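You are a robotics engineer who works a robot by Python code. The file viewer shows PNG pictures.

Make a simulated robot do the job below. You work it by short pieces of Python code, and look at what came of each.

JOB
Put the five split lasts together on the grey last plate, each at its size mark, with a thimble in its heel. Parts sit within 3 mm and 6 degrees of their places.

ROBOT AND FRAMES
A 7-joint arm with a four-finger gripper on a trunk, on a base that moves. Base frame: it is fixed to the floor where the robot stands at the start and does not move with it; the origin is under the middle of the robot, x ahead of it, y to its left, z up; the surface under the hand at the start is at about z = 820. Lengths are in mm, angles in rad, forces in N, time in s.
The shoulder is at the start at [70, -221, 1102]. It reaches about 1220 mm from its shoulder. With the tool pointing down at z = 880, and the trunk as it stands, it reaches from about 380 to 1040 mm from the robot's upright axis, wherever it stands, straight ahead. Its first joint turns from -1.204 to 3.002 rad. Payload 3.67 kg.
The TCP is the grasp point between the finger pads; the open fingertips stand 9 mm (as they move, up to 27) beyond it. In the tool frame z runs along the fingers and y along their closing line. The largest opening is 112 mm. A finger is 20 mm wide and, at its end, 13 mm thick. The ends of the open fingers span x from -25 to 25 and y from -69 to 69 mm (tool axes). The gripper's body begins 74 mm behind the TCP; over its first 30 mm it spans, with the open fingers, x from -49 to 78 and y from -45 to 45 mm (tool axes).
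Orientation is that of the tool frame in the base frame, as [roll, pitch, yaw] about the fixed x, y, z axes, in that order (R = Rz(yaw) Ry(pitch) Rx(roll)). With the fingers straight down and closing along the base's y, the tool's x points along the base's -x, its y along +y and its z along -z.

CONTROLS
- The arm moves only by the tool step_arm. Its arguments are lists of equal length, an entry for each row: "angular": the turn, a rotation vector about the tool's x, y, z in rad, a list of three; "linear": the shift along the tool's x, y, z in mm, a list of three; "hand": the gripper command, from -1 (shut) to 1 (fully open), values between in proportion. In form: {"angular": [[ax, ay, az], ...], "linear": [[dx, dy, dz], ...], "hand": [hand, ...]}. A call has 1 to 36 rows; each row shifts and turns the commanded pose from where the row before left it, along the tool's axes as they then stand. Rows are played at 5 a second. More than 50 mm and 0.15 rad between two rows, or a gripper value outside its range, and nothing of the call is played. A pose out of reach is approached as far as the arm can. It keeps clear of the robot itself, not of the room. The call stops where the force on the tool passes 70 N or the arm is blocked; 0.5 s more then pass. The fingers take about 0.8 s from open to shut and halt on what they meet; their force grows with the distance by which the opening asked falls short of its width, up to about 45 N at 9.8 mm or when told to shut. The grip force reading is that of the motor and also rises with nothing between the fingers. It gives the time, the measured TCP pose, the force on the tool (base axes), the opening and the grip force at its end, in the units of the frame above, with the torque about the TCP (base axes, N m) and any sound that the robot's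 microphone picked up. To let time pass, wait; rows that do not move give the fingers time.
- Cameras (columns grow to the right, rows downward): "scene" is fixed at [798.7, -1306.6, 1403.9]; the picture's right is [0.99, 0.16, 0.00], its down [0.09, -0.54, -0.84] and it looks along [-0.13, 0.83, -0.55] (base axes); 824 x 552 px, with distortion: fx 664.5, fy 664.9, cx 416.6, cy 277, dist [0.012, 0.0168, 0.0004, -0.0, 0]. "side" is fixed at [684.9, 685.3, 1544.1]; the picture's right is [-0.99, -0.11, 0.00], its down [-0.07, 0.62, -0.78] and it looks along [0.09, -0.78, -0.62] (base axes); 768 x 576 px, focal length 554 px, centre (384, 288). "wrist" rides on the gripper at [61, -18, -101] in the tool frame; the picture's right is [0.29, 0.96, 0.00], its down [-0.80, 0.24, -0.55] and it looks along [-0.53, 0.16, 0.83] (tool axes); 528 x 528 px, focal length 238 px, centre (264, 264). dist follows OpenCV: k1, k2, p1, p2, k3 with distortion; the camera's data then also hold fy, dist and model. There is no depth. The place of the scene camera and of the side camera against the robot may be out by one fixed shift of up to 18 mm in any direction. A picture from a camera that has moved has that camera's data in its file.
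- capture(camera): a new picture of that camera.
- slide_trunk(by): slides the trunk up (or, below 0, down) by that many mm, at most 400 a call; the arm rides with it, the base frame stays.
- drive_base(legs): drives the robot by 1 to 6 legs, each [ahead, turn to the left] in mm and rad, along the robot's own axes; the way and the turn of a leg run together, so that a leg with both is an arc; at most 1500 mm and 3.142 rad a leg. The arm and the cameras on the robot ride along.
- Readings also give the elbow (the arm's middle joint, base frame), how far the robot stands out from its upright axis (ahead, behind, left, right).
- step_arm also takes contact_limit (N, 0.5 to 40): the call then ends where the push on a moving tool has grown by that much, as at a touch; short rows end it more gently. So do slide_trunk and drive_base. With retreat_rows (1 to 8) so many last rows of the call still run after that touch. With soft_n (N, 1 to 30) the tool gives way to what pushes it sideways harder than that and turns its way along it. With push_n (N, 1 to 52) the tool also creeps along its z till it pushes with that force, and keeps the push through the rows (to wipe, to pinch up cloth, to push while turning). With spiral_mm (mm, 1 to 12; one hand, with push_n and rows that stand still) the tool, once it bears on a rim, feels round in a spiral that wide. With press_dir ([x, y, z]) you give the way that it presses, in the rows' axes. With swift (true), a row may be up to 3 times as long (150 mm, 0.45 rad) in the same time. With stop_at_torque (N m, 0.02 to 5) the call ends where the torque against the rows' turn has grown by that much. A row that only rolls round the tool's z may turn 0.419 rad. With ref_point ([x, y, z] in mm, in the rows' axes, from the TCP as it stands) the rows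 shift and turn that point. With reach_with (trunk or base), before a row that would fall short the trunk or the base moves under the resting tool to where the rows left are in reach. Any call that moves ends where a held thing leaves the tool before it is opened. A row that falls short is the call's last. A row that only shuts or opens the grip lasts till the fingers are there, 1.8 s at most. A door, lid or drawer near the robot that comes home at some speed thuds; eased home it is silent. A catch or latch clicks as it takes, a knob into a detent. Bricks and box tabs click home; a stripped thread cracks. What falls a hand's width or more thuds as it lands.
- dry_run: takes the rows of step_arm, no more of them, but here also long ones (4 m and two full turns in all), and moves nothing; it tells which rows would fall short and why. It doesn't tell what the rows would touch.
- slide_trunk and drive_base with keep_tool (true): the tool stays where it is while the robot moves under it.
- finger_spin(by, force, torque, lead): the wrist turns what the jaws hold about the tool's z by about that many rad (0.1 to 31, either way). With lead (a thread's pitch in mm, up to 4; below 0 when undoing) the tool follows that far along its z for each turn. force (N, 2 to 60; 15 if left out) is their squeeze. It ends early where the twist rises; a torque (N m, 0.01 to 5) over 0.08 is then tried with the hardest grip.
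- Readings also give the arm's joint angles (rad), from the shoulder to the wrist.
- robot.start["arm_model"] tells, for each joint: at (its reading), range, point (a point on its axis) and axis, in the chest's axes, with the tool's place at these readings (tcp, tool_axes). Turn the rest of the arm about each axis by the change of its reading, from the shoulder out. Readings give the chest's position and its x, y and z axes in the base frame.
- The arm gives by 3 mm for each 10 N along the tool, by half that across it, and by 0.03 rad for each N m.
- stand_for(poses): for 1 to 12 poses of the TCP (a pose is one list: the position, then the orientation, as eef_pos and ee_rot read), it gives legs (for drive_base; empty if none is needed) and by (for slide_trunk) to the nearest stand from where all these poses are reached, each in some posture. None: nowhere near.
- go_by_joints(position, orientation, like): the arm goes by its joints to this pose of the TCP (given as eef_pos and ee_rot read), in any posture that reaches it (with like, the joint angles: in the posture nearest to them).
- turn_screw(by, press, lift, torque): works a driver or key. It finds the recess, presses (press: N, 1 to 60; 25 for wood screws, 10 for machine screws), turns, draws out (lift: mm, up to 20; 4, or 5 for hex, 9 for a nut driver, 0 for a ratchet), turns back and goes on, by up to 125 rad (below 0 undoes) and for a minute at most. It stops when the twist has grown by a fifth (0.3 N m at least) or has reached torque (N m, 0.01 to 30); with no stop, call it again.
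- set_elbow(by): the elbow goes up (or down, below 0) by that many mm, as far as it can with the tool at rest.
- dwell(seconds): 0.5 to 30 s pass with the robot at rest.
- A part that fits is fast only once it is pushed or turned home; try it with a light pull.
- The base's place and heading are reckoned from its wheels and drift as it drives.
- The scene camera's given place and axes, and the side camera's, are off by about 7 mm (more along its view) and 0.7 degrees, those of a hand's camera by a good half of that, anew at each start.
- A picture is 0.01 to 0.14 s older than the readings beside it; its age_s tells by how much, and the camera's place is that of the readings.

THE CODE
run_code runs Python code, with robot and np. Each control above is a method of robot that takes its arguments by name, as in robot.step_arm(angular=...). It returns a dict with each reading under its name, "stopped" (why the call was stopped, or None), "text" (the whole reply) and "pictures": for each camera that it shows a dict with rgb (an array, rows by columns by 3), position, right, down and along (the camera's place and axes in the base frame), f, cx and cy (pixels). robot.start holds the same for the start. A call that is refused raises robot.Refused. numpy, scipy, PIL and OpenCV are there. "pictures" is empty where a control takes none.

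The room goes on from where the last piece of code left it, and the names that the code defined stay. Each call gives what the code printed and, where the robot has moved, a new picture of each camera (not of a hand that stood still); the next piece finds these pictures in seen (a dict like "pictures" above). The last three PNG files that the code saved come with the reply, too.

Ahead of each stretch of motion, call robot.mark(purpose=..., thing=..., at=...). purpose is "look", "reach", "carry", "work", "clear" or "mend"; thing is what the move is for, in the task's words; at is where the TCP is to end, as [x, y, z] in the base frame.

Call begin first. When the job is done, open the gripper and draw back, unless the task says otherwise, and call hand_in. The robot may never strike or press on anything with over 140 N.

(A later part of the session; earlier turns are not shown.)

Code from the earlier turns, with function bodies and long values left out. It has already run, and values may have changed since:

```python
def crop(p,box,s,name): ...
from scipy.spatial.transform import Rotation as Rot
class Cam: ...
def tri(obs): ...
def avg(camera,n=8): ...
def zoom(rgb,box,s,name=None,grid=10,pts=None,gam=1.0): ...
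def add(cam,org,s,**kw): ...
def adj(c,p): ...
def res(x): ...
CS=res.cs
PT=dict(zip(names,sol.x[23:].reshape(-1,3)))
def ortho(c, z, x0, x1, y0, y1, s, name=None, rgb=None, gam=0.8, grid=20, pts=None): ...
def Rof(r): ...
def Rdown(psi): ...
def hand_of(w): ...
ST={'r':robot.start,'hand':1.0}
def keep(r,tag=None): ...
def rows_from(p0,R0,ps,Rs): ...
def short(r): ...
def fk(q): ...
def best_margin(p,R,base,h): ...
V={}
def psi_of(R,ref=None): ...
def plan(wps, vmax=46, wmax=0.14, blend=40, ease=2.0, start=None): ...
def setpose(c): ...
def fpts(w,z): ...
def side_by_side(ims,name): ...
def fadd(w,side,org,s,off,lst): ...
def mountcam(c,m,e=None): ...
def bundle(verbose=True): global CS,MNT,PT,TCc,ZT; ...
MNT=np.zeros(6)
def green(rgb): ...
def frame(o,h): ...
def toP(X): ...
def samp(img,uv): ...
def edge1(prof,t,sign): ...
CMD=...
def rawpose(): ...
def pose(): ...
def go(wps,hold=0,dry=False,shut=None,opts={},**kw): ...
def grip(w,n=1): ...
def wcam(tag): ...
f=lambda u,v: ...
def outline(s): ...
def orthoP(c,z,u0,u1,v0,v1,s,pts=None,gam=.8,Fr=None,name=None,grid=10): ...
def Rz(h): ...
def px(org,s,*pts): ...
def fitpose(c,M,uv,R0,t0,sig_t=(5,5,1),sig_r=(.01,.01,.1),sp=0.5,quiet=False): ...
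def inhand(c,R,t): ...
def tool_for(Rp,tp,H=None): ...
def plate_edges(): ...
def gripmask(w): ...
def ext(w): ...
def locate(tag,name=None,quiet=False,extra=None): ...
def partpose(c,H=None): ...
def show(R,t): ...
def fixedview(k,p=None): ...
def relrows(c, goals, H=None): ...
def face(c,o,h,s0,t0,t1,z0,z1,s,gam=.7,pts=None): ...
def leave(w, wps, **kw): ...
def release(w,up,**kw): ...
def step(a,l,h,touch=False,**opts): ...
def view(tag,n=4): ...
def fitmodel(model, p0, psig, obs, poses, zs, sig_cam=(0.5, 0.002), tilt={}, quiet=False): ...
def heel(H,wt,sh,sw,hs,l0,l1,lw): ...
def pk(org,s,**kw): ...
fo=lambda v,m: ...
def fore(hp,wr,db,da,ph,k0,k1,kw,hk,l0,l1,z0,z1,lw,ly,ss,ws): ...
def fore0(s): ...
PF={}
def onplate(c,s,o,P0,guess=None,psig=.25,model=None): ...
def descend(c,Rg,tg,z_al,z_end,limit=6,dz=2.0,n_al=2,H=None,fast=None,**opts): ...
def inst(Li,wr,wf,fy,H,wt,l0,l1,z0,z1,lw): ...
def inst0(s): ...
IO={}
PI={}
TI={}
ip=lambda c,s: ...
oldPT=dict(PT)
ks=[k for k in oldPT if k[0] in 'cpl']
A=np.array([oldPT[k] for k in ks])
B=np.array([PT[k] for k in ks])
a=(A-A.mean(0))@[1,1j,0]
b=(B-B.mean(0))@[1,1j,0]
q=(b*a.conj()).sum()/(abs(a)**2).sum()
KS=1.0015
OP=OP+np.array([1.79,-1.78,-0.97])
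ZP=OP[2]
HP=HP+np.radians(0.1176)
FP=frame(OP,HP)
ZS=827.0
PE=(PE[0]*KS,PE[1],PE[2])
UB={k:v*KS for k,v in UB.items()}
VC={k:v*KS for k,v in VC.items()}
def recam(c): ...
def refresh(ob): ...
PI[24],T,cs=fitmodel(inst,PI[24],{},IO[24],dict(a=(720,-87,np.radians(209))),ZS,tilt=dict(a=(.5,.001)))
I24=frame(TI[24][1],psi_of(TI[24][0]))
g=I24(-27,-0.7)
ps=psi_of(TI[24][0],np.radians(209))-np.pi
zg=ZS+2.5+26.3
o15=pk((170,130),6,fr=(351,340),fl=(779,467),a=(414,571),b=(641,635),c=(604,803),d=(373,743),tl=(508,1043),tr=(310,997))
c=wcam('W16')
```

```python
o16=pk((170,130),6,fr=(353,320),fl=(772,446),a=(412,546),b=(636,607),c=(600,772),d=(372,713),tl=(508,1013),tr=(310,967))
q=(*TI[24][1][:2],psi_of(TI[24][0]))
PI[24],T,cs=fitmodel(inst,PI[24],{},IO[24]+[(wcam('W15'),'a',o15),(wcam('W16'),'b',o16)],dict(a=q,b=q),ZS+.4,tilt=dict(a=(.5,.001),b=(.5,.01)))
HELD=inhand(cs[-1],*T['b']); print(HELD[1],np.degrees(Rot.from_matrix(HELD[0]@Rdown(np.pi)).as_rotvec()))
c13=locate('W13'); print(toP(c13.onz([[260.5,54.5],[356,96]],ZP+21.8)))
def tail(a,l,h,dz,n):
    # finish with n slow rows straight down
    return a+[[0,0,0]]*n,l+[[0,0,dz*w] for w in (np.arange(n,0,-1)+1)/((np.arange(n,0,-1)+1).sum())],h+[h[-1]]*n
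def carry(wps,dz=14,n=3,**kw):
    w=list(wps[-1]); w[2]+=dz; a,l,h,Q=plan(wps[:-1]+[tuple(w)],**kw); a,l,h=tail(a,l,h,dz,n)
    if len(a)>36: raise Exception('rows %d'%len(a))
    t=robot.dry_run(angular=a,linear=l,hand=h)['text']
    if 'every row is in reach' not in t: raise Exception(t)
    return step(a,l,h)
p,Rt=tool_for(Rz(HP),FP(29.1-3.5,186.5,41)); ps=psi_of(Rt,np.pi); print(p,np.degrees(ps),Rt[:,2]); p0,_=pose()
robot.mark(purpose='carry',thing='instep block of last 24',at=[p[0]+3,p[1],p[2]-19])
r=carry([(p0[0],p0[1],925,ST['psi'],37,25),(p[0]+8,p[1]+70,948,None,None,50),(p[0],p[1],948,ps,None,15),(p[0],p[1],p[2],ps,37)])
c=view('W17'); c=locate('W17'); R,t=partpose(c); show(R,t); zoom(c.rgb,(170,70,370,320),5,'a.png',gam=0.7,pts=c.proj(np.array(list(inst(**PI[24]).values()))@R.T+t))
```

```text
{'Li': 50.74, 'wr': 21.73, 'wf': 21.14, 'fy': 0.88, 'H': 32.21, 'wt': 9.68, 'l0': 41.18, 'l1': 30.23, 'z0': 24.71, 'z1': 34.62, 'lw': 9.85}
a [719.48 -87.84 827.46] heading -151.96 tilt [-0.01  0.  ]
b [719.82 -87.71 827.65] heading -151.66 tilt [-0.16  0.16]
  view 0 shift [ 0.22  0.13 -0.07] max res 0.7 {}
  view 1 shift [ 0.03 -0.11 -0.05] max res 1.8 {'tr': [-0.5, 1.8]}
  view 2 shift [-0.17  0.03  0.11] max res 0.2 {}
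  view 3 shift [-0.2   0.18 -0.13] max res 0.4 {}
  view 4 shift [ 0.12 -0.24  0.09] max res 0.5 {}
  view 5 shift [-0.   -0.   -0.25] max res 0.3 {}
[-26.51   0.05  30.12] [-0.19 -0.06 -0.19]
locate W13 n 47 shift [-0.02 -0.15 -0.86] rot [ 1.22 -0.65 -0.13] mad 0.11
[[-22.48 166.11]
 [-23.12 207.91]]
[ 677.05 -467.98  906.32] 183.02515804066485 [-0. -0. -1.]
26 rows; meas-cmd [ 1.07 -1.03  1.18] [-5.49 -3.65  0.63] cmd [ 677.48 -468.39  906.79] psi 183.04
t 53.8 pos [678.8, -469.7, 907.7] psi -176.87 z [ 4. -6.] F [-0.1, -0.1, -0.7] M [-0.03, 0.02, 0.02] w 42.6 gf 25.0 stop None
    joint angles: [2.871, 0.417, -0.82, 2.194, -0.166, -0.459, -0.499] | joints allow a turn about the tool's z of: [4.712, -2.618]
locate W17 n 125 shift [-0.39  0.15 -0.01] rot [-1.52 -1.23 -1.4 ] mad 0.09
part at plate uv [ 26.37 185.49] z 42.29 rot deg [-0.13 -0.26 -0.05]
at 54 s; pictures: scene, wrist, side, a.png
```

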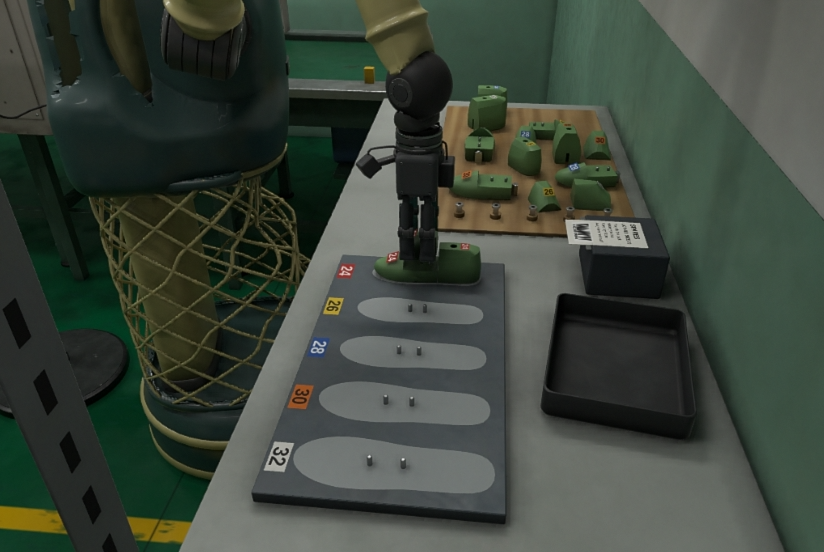

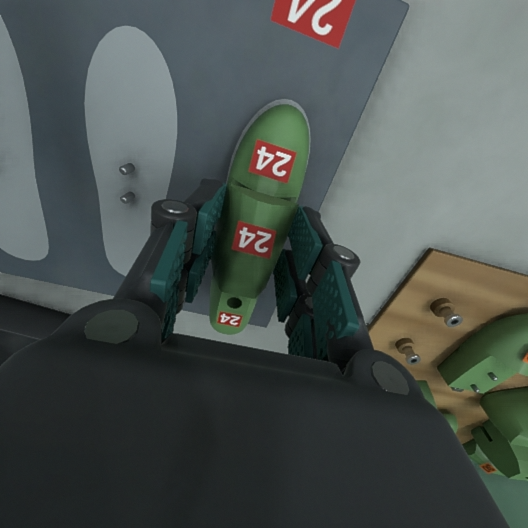

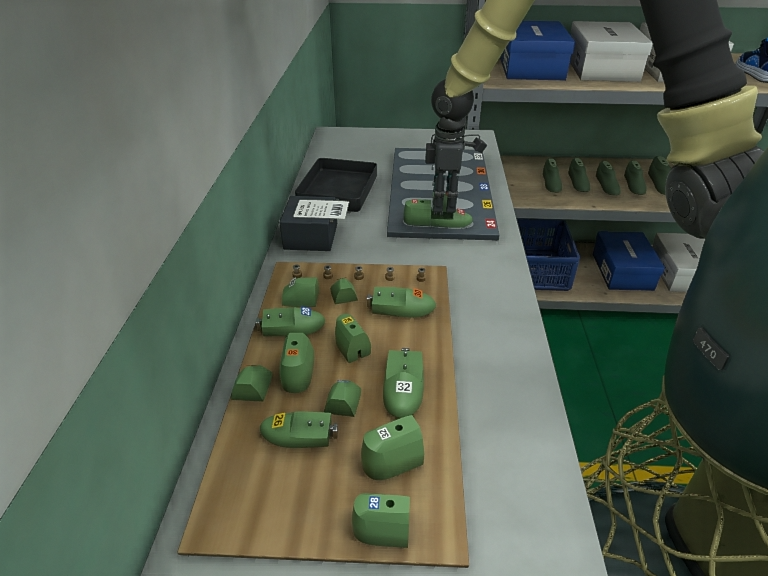

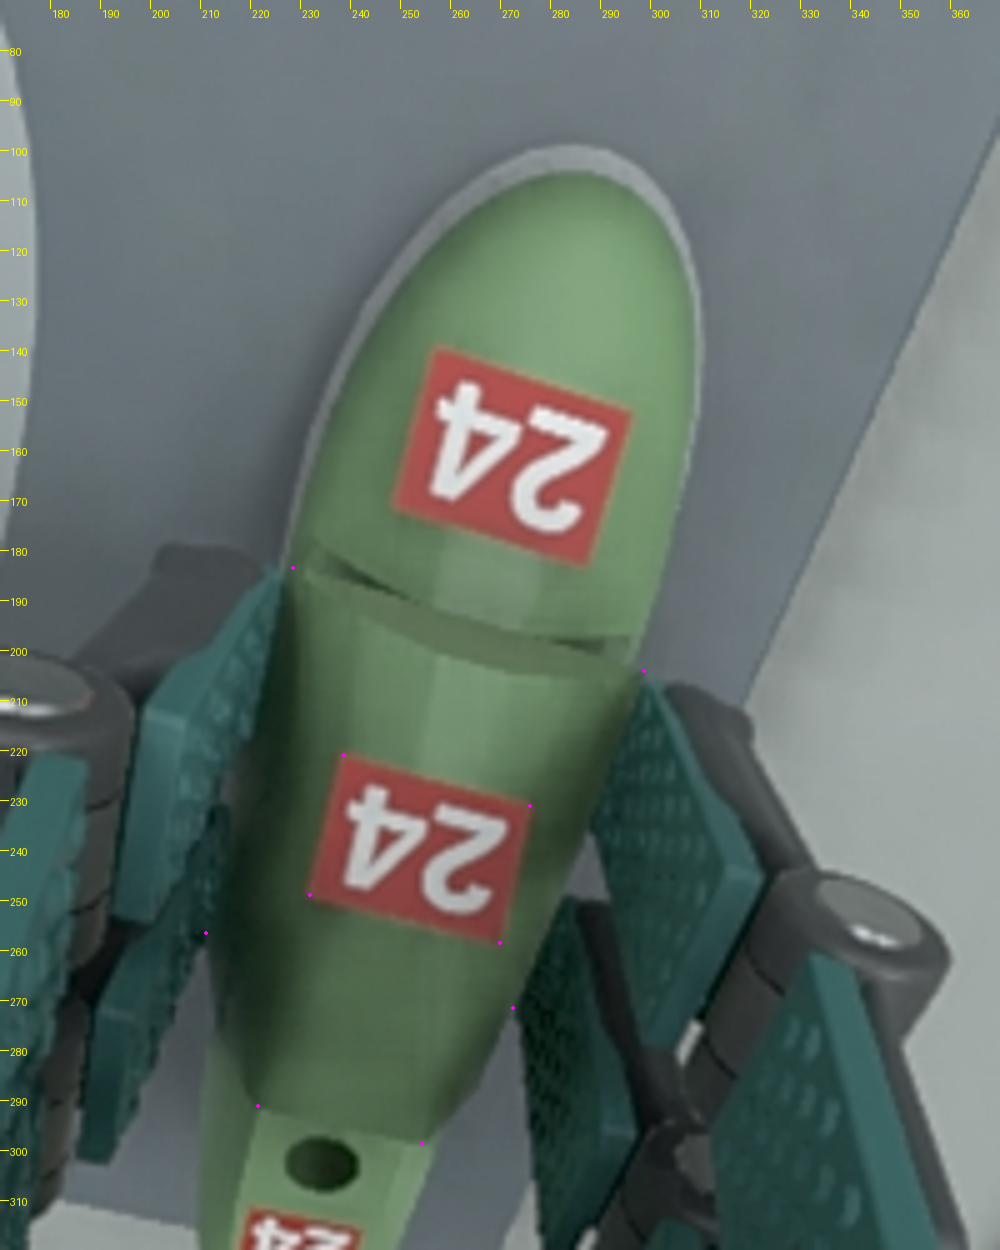

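```python
Rg,tg=onplate(c,24,pk((170,70),5,a=(436,344),b=(634,412),c=(586,567),d=(393,509)),PF[24],psig=.15)
Rg=Rz(HP+np.radians(.1)); tg=FP(28.9,186.55,21.8)
r=descend(c,Rg,tg,17,-3.5,n_al=2)
c=view('W18'); c=locate('W18'); R,t=partpose(c); show(R,t)
cS=fixedview('S'); side_by_side([zoom(c.rgb,(190,120,340,320),5,gam=.7,pts=c.proj(np.array(list(inst(**PI[24]).values()))@R.T+t)),zoom(cS.rgb,(380,225,490,295),8,gam=.7)],'a.png')
```

```text
{'hp': 21.87, 'wr': 21.73, 'db': 11.73, 'da': 25.29, 'ph': 7.48, 'k0': 7.0, 'k1': 11.5, 'kw': 6.5, 'hk': 20.0, 'l0': 77.94, 'l1': 61.23, 'z0': 27.34, 'z1': 34.41, 'lw': 11.96, 'ly': -0.35, 'ss': 50.5, 'ws': 22.0}
p [ 707.   -466.91  835.17] heading 2.52 tilt [ 0. -0.]
  view 0 shift [-0.  0. -0.] max res 0.5 {}
part at plate uv [ 29.08 186.03] z 0.00 rot deg [ 0.   0.  -0.7]
correction [ 2.47  1.2  -3.49] [0.11 0.27 0.15]
13 rows; meas-cmd [-0.8  -1.45 19.11] [-5.69 -5.76 -1.32] cmd [ 679.24 -468.69  902.03] psi 183.14
t 55.4 pos [679.2, -468.1, 901.2] psi -176.87 z [ 2. -6.] F [-0.5, 0.5, 2.0] M [-0.03, 0.06, 0.01] w 42.6 gf 25.1 stop stopped in row 5: the force on the tool changed by as much as was asked; the commanded pose now lies on the row's line, as far along as the tool got
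    joint angles: [2.859, 0.424, -0.813, 2.192, -0.164, -0.45, -0.496] | joints allow a turn about the tool's z of: [4.712, -2.793] | stopped in row 5: the force on the tool changed by as much as was asked; the commanded pose now lies on the row's line, as far along as the tool got
height over seat by readings 15.0
locate W18 n 123 shift [ 0.11  1.06 -0.04] rot [-0.66 -0.59 -3.14] mad 0.10
part at plate uv [ 28.  186.6] z 36.76 rot deg [-0.14 -0.17 -0.08]
at 55 s; pictures: scene, wrist, side, a.png
```

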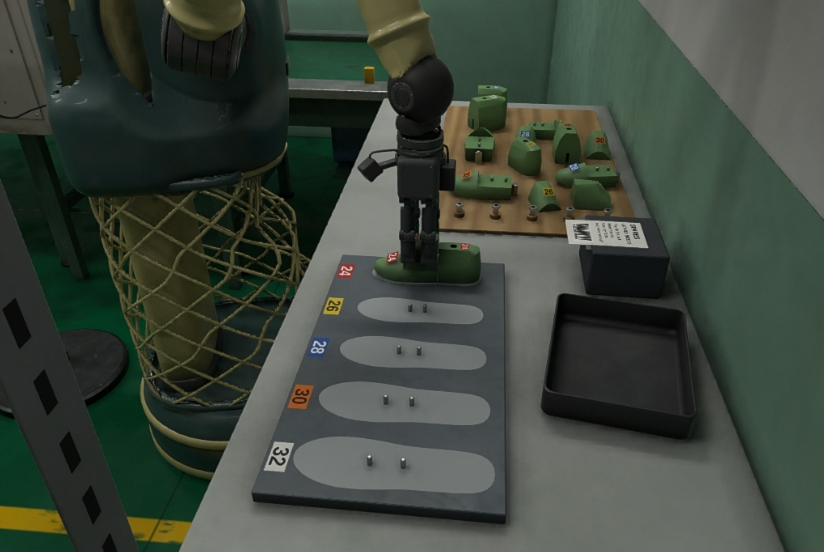

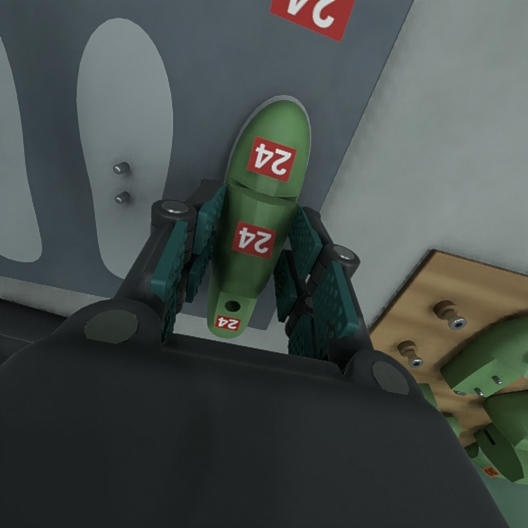

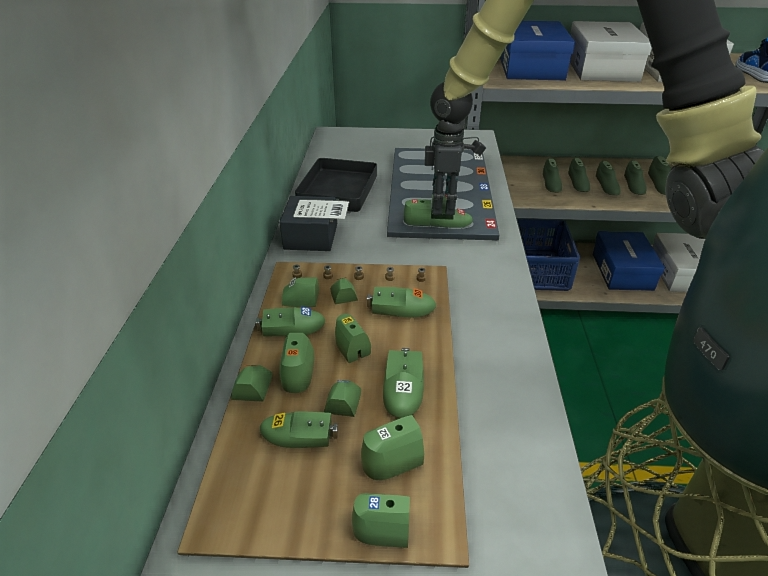

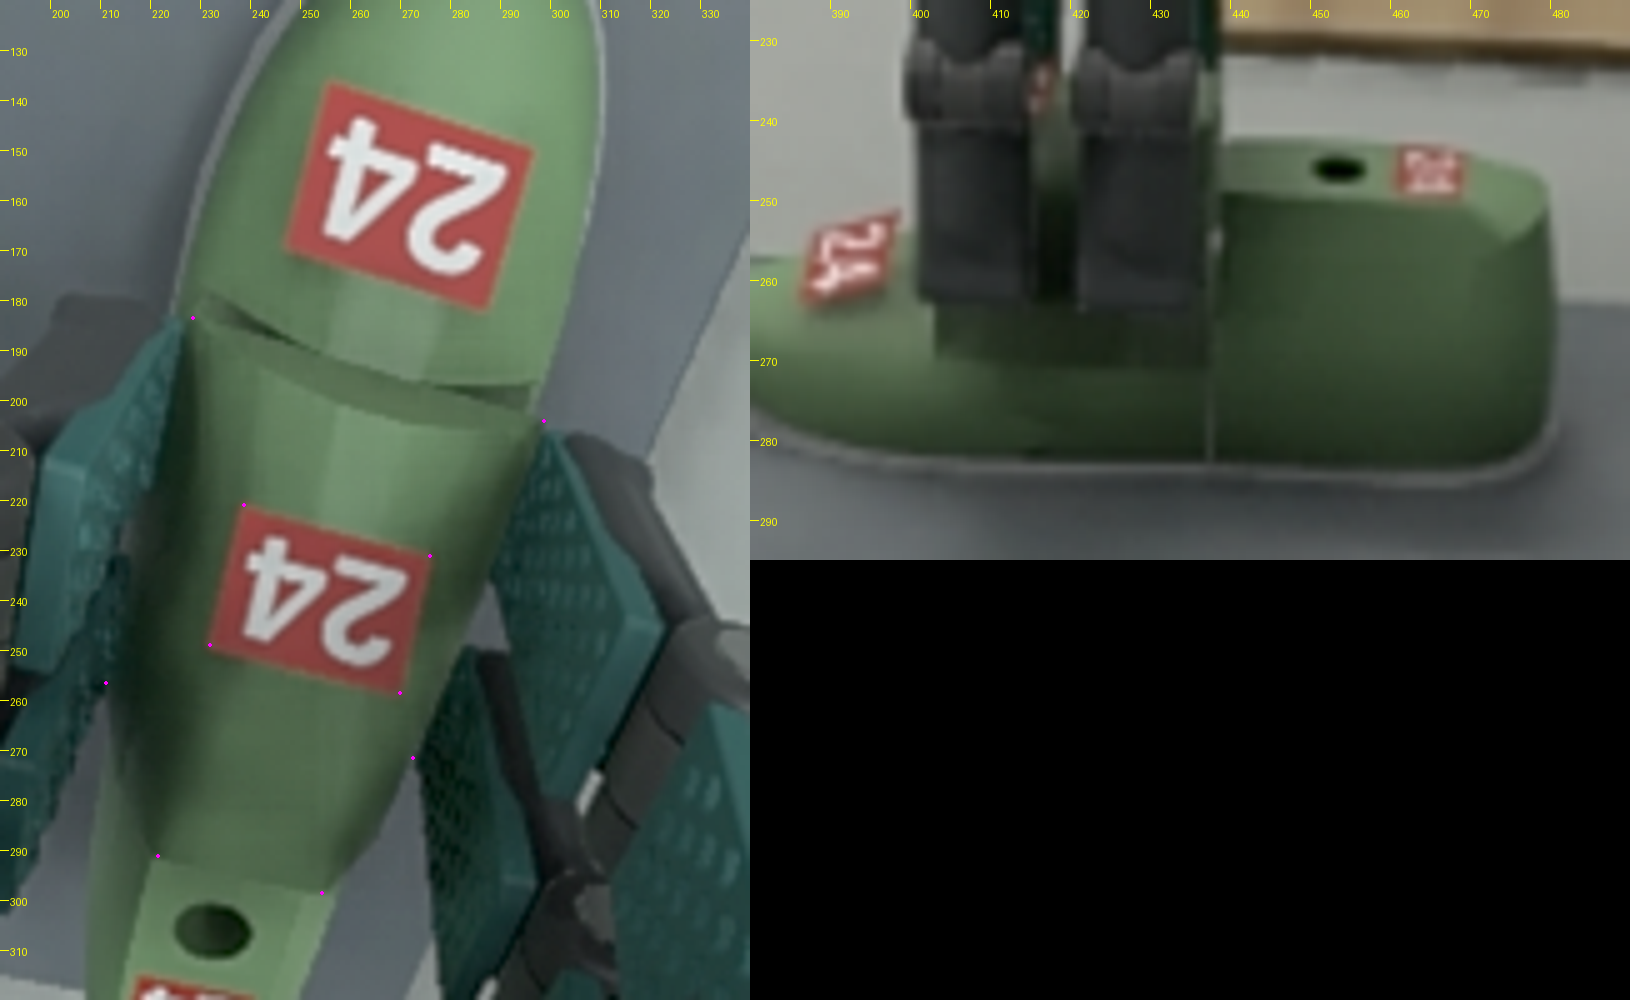

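```python
robot.mark(purpose='work',thing='instep block of last 24',at=list(pose()[0]+[1,0,-15]))
tg=FP(29.3,186.55,21.8)
r=descend(c,Rg,tg,15.2,-3.5,n_al=2)
c=view('W19'); c=locate('W19'); R,t=partpose(c); show(R,t)
cS=fixedview('S'); side_by_side([zoom(c.rgb,(190,120,340,320),5,gam=.7,pts=c.proj(np.array(list(inst(**PI[24]).values()))@R.T+t)),zoom(cS.rgb,(380,225,490,295),8,gam=.7)],'a.png')
```

```text
correction [1.3  0.02 0.24] [0.13 0.18 0.18]
12 rows; meas-cmd [0.49 1.24 4.61] [ 5.75 -0.5   1.98] cmd [ 681.1  -467.55  888.26] psi 183.40
t 58.2 pos [681.4, -467.8, 888.4] psi -176.64 z [-2.  3.] F [-0.5, -2.9, -0.9] M [-0.02, 0.04, -0.02] w 42.6 gf 25.0 stop stopped in row 11: the force on the tool changed by as much as was asked; the commanded pose now lies on the row's line, as far along as the tool got
    joint angles: [2.84, 0.447, -0.805, 2.187, -0.168, -0.435, -0.501] | joints allow a turn about the tool's z of: [4.712, -2.793] | stopped in row 11: the force on the tool changed by as much as was asked; the commanded pose now lies on the row's line, as far along as the tool got
height over seat by readings 1.2
locate W19 n 84 shift [-0.32  0.27 -0.32] rot [-0.07 -1.43 -0.36] mad 0.12
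part at plate uv [ 29.39 187.35] z 22.65 rot deg [ 0.36 -0.04  0.37]
at 58 s; pictures: scene, wrist, side, a.png
```

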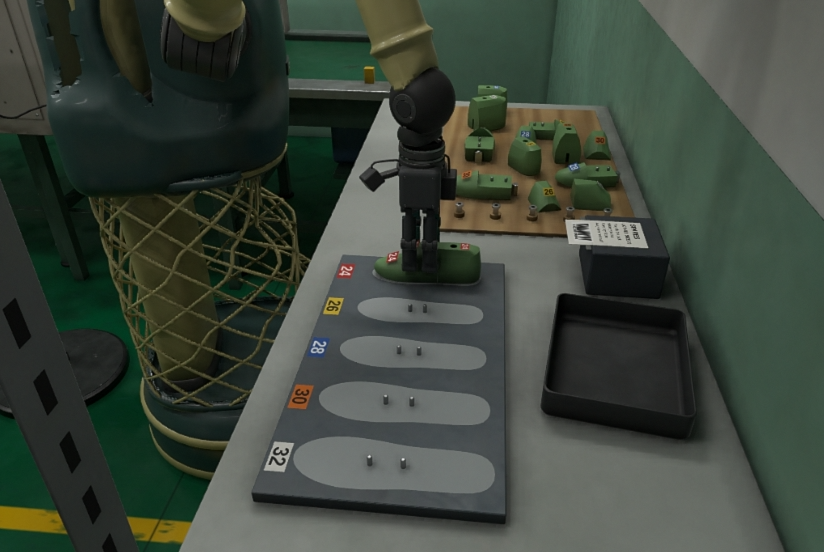

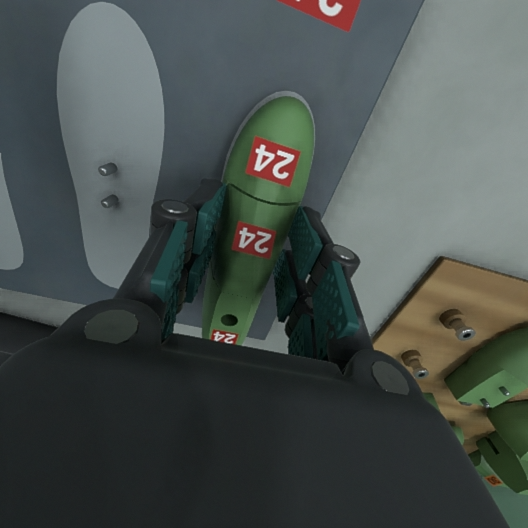

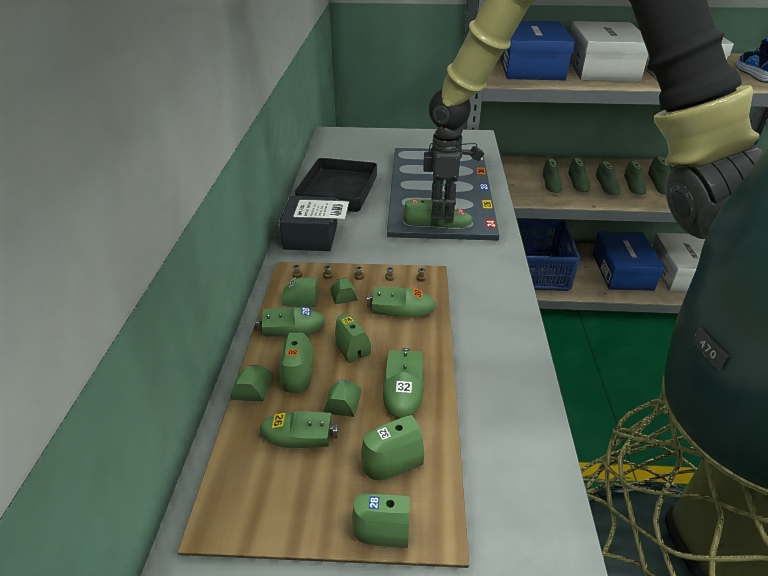

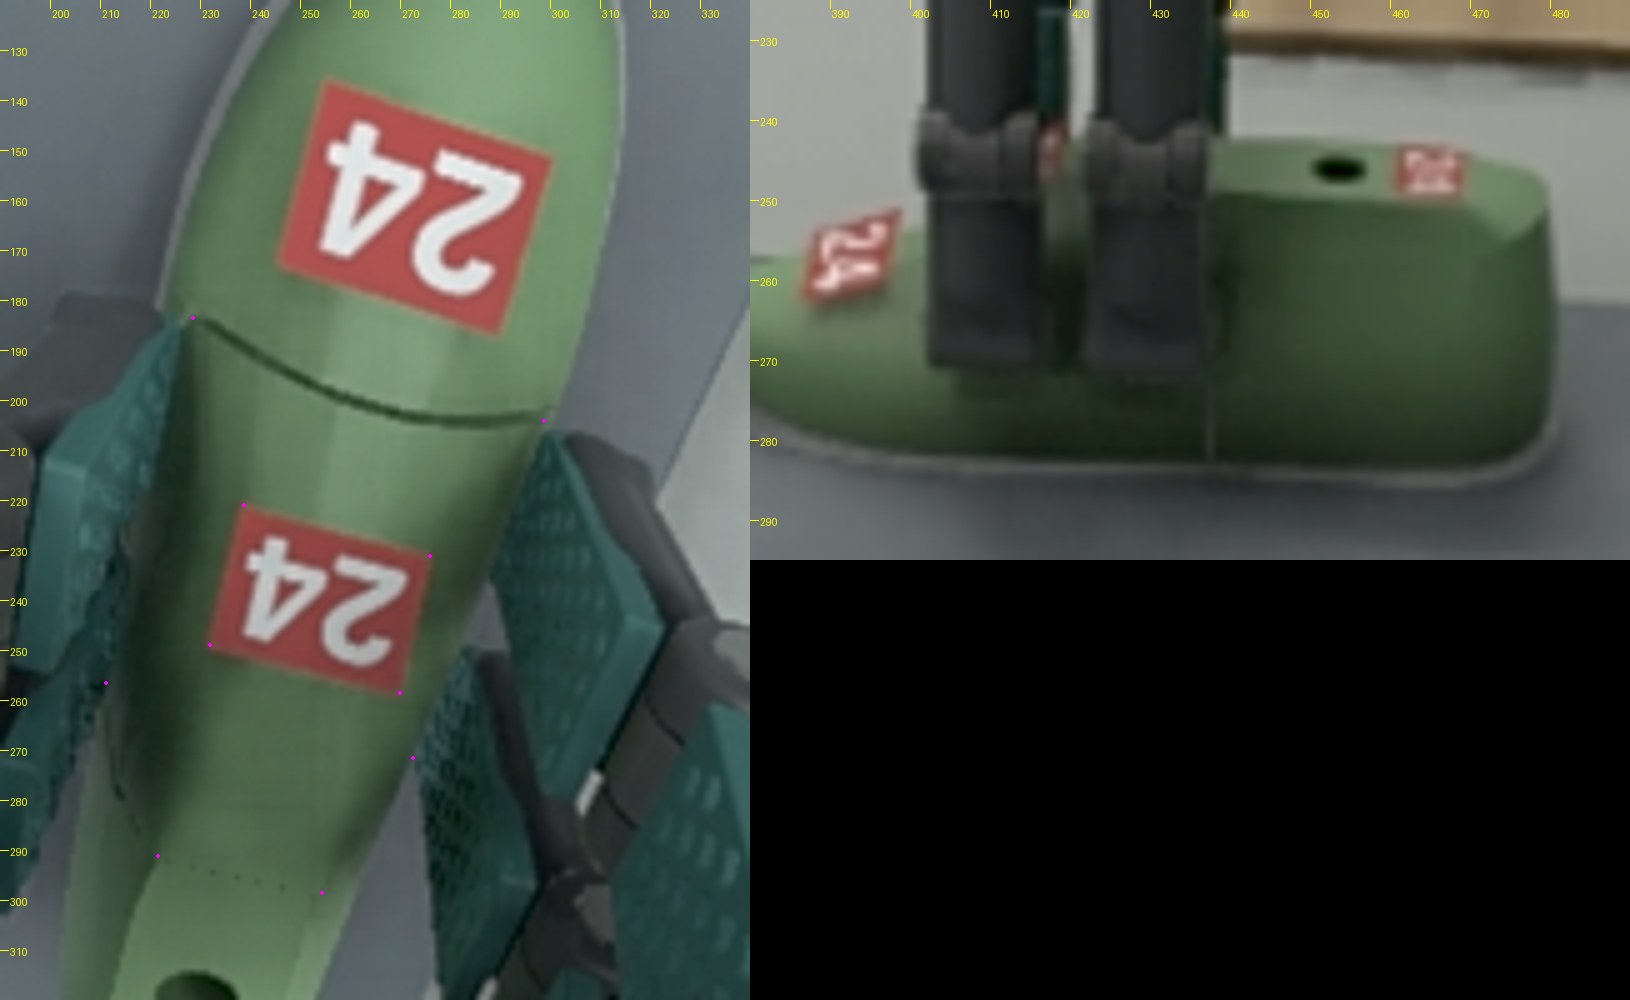

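```python
def leave(w,wps,dz=0,n=3,up=0,**kw):
    h0=ST['hand']; ST['hand']=hand_of(w); p0,R0=pose(); x=list(wps[-1]); x[2]+=dz
    a,l,h,Q=plan(wps[:-1]+[tuple(x)],start=(p0+R0@[0,0,-up],R0),**kw)
    if dz: a,l,h=tail(a,l,h,dz,n)
    a=[[0,0,0]]+a; l=[[0,0,0]]+l; h=[hand_of(w)]+h
    if up: a=[[0,0,0]]+a; l=[[0,0,-up]]+l; h=[h0]+h
    t=robot.dry_run(angular=a,linear=l,hand=h)['text'] if len(a)<=36 else 'rows %d'%len(a)
    if 'every row is in reach' not in t: ST['hand']=h0; raise Exception(t)
    return step(a,l,h)
ps=np.pi+HP; g=PT['t1']-Rdown(ps)@[15,0,0]; p0,_=pose()
robot.mark(purpose='reach',thing='thimble',at=[g[0],g[1],873])
r=leave(54,[(p0[0],p0[1],935,ST['psi'],54,25),(g[0],g[1]-15,930,ps,32,30),(g[0],g[1],888,ps,28)])
c=view('W20'); c=wcam('W20')
side_by_side([zoom(c.rgb,(210,140,310,240),9,gam=.7,pts=c.proj(PT['t1'])),zoom(fixedview('S').rgb,(360,225,490,295),5,gam=.7)],'a.png')
```

```text
10 rows; meas-cmd [-2.3  -0.56  1.63] [-4.26  4.11  8.08] cmd [ 730.06 -249.66  888.65] psi 183.40
t 61.2 pos [728.5, -249.3, 890.0] psi -176.24 z [-6. -3.] F [-0.1, -0.3, 0.3] M [-0.02, 0.03, 0.0] w 28.0 gf 0.1 stop None
    joint angles: [2.69, 0.197, -0.414, 2.271, 0.03, -0.384, -0.243] | joints allow a turn about the tool's z of: [2.967, -3.84]
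at 61 s; pictures: scene, wrist, side, a.png
```

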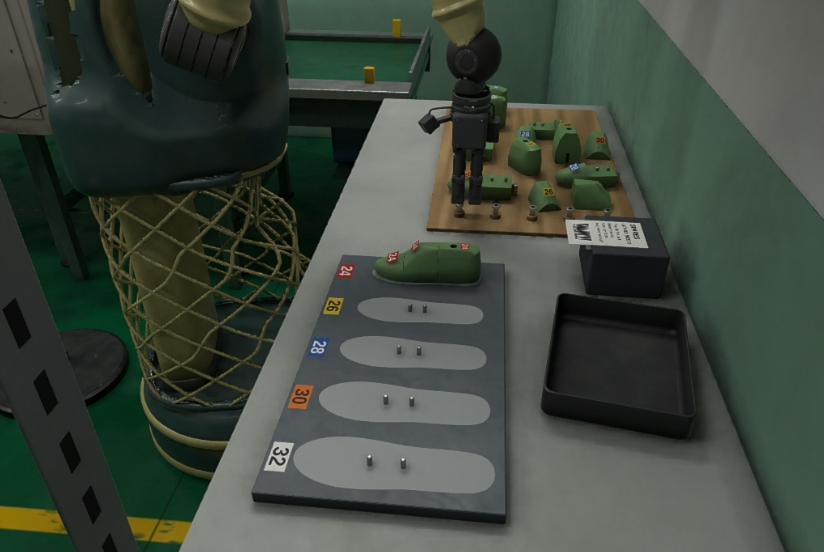

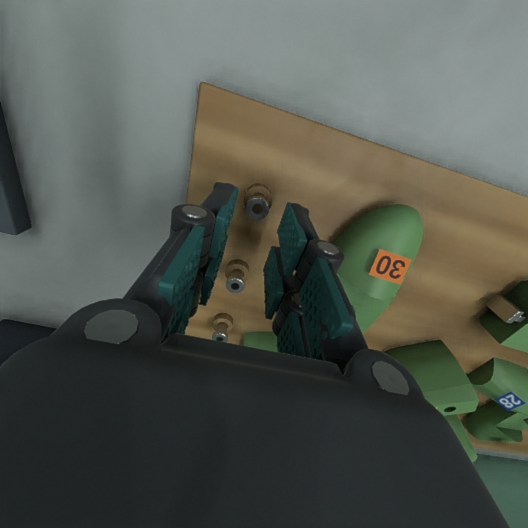

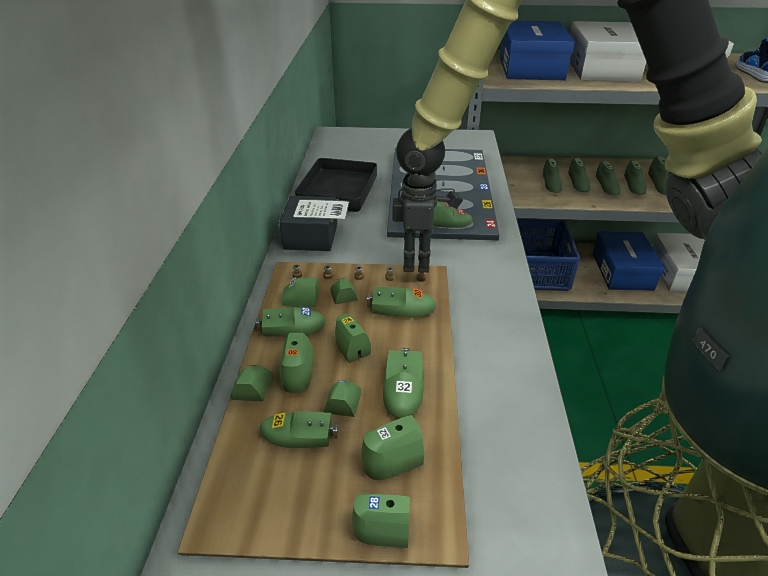

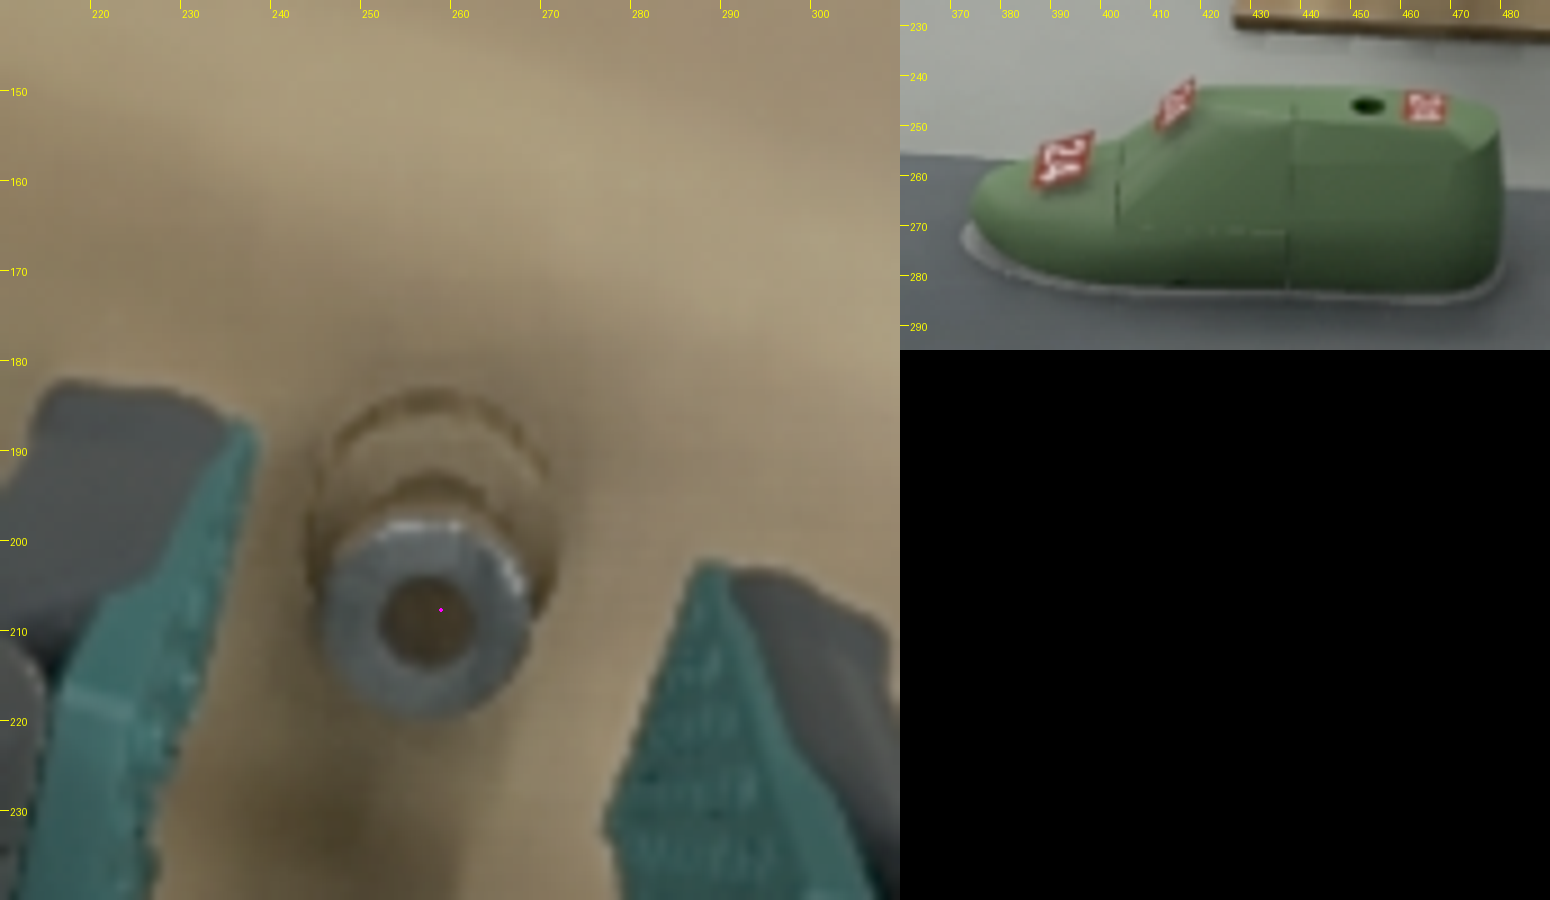

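```python
X=c.onz([257.4,209.1],PT['t1'][2]); print(X,np.linalg.norm(c.onz([245.6,209],X[2])-c.onz([269,209],X[2])))
g=X-Rdown(ps)@[15,0,0]
r=go([(g[0],g[1],882,ps,26,3),(g[0],g[1],874,ps,24)],vmax=6,ease=1,shut=9)
c=view('W21'); c=wcam('W21')
side_by_side([zoom(c.rgb,(210,165,310,265),9,gam=.7,pts=c.proj(X)),zoom(fixedview('S').rgb,(435,180,495,230),11,gam=.7)],'a.png')
```

```text
[ 717.22 -250.96  851.17] 14.850276803778756
5 rows; meas-cmd [-0.52  0.85 -0.88] [-2.55  5.86 -0.19] cmd [ 731.99 -249.78  873.65] psi 183.21
t 63.1 pos [732.1, -248.9, 873.5] psi -176.81 z [-6. -4.] F [0.4, -0.3, -0.5] M [0.01, -0.02, 0.03] w 15.3 gf 22.2 stop None
    joint angles: [2.655, 0.209, -0.405, 2.26, 0.033, -0.36, -0.239] | joints allow a turn about the tool's z of: [3.316, -3.84]
at 63 s; pictures: scene, wrist, side, a.png
```

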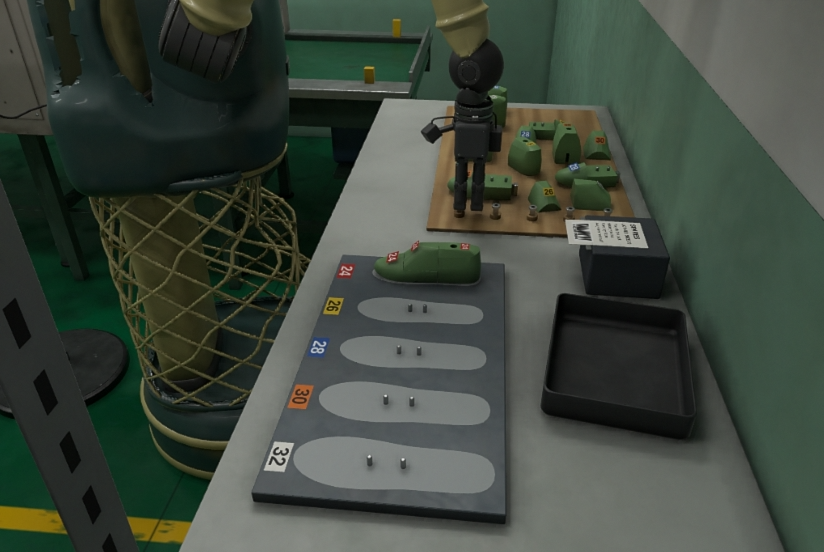

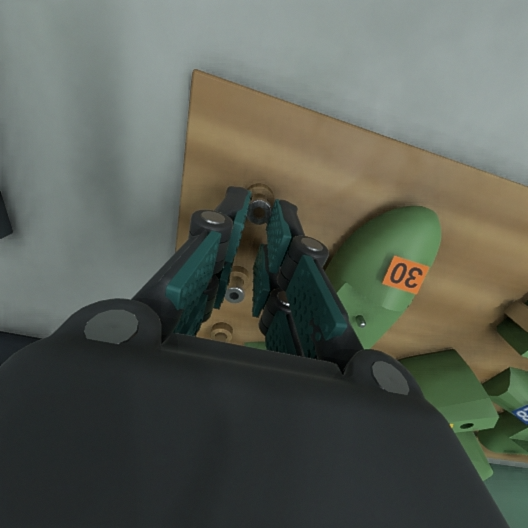

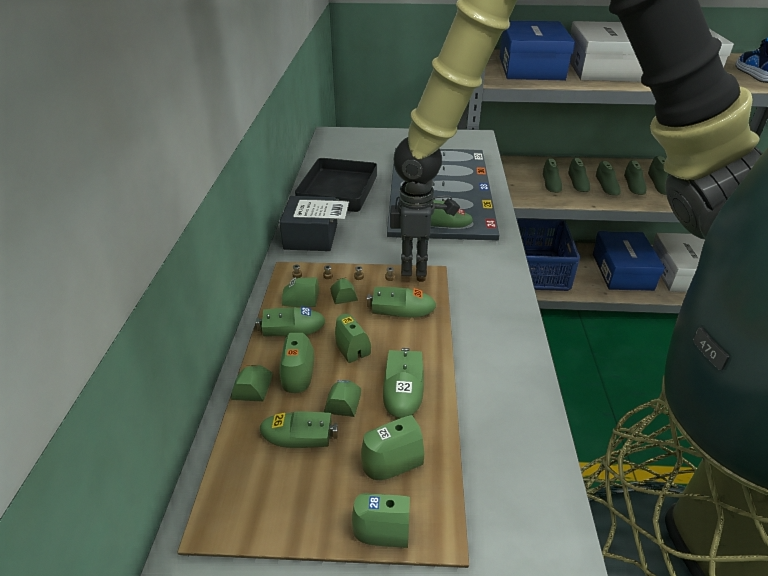

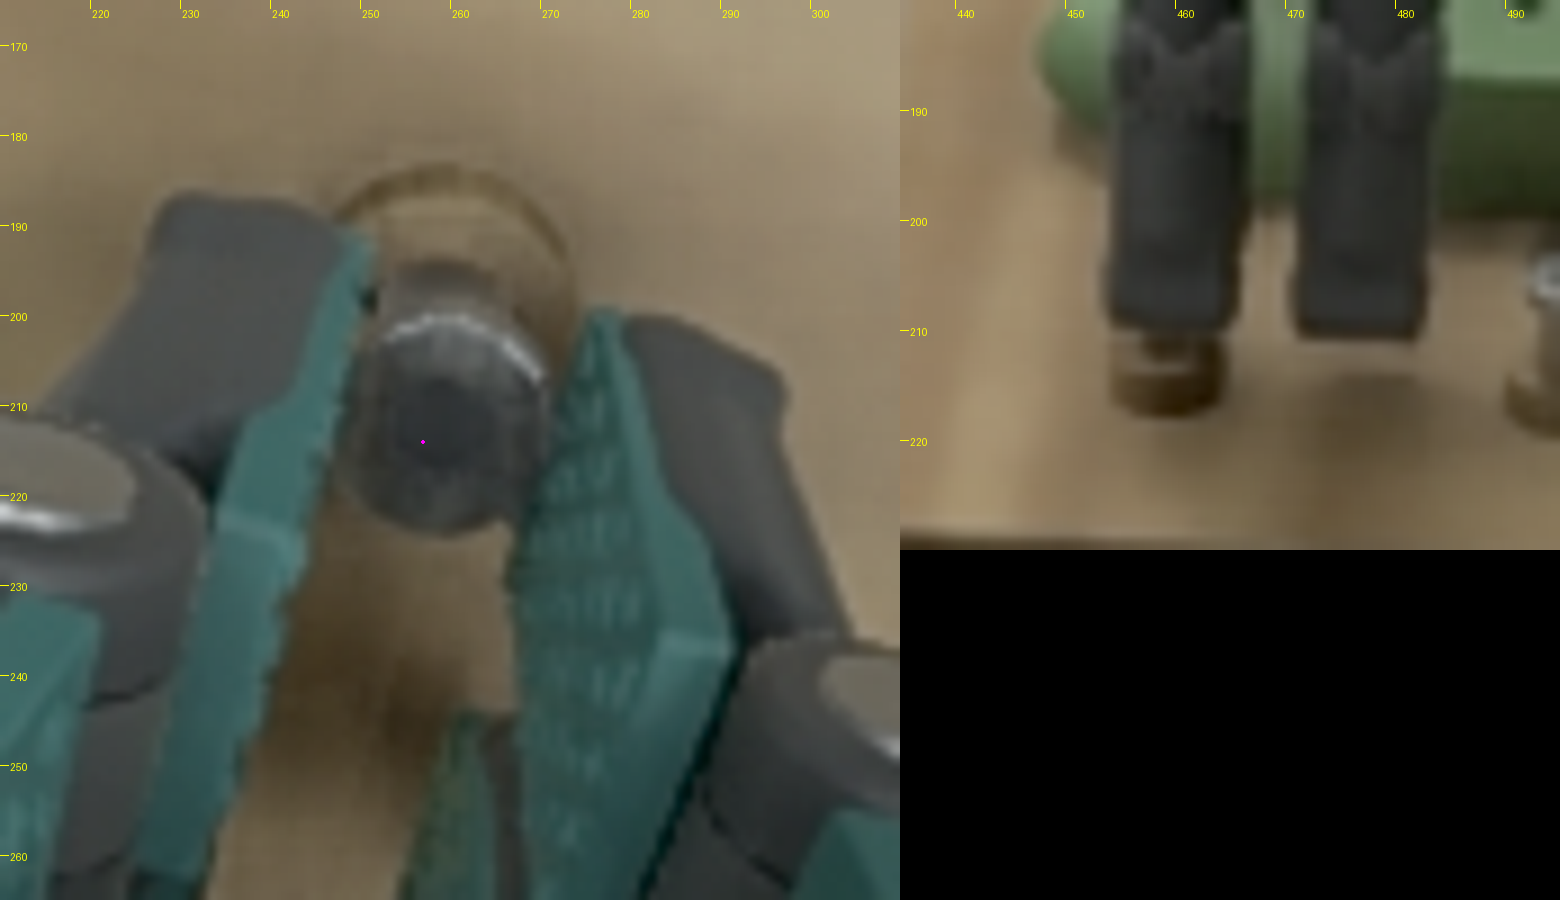

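```python
def hold_thimble(c,uv):
    global HELD
    X=c.onz(uv,851.3); HELD=(Rdown(np.pi).T,c.tR.T@(X-c.tp)); print('thimble top in tool',HELD[1])
hold_thimble(c,[258.9,212.0]); LT=23.7
p,Rt=tool_for(Rz(HP),FP(51.5,186.5,55.2+LT+6)); ps=psi_of(Rt,np.pi); p0,_=pose(); print(p)
robot.mark(purpose='carry',thing='thimble for last 24',at=[p[0],p[1],p[2]-25])
r=carry([(p0[0],p0[1],p0[2]+16,ST['psi'],9,2),(p0[0],p0[1],p[2]+15,ST['psi'],9,35),(p[0],p[1],p[2]+22,ps,None,15),(p[0],p[1],p[2],ps,9)],dz=8,n=2,vmax=36)
c=view('W22'); c=locate('W22'); R,t=partpose(c); show(R,t)
cS=fixedview('S'); cD=fixedview('D'); Xs=np.array([t,t-[0,0,LT],FP(51.5,186.5,55.2)])
side_by_side([zoom(c.rgb,(215,110,325,240),8,gam=.7,pts=c.proj(Xs)),zoom(cS.rgb,(435,215,485,260),14,gam=.7,pts=cS.proj(Xs))],'a.png')
zoom(cD.rgb,(400,180,440,215),16,'b.png',gam=.7,pts=cD.proj(Xs))
```

```text
thimble top in tool [16.03 -0.18 21.89]
[ 745.35 -464.1   941.95]
13 rows; meas-cmd [ 0.36 -0.66 -0.75] [-0.8   5.07  0.26] cmd [ 745.49 -464.37  941.65] psi 183.22
t 66.0 pos [745.6, -464.5, 941.6] psi -176.81 z [-5. -2.] F [0.0, 0.9, 0.0] M [-0.01, 0.02, -0.01] w 15.3 gf 21.8 stop None
    joint angles: [2.834, 0.405, -0.735, 2.051, -0.14, -0.6, -0.457] | joints allow a turn about the tool's z of: [4.538, -2.793]
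locate W22 n 122 shift [-0.96  0.77 -0.54] rot [-1.35 -1.84  1.46] mad 0.14
part at plate uv [ 50.86 186.57] z 83.64 rot deg [-0.1   0.1   0.09]
at 66 s; pictures: scene, wrist, side, a.png, b.png
```

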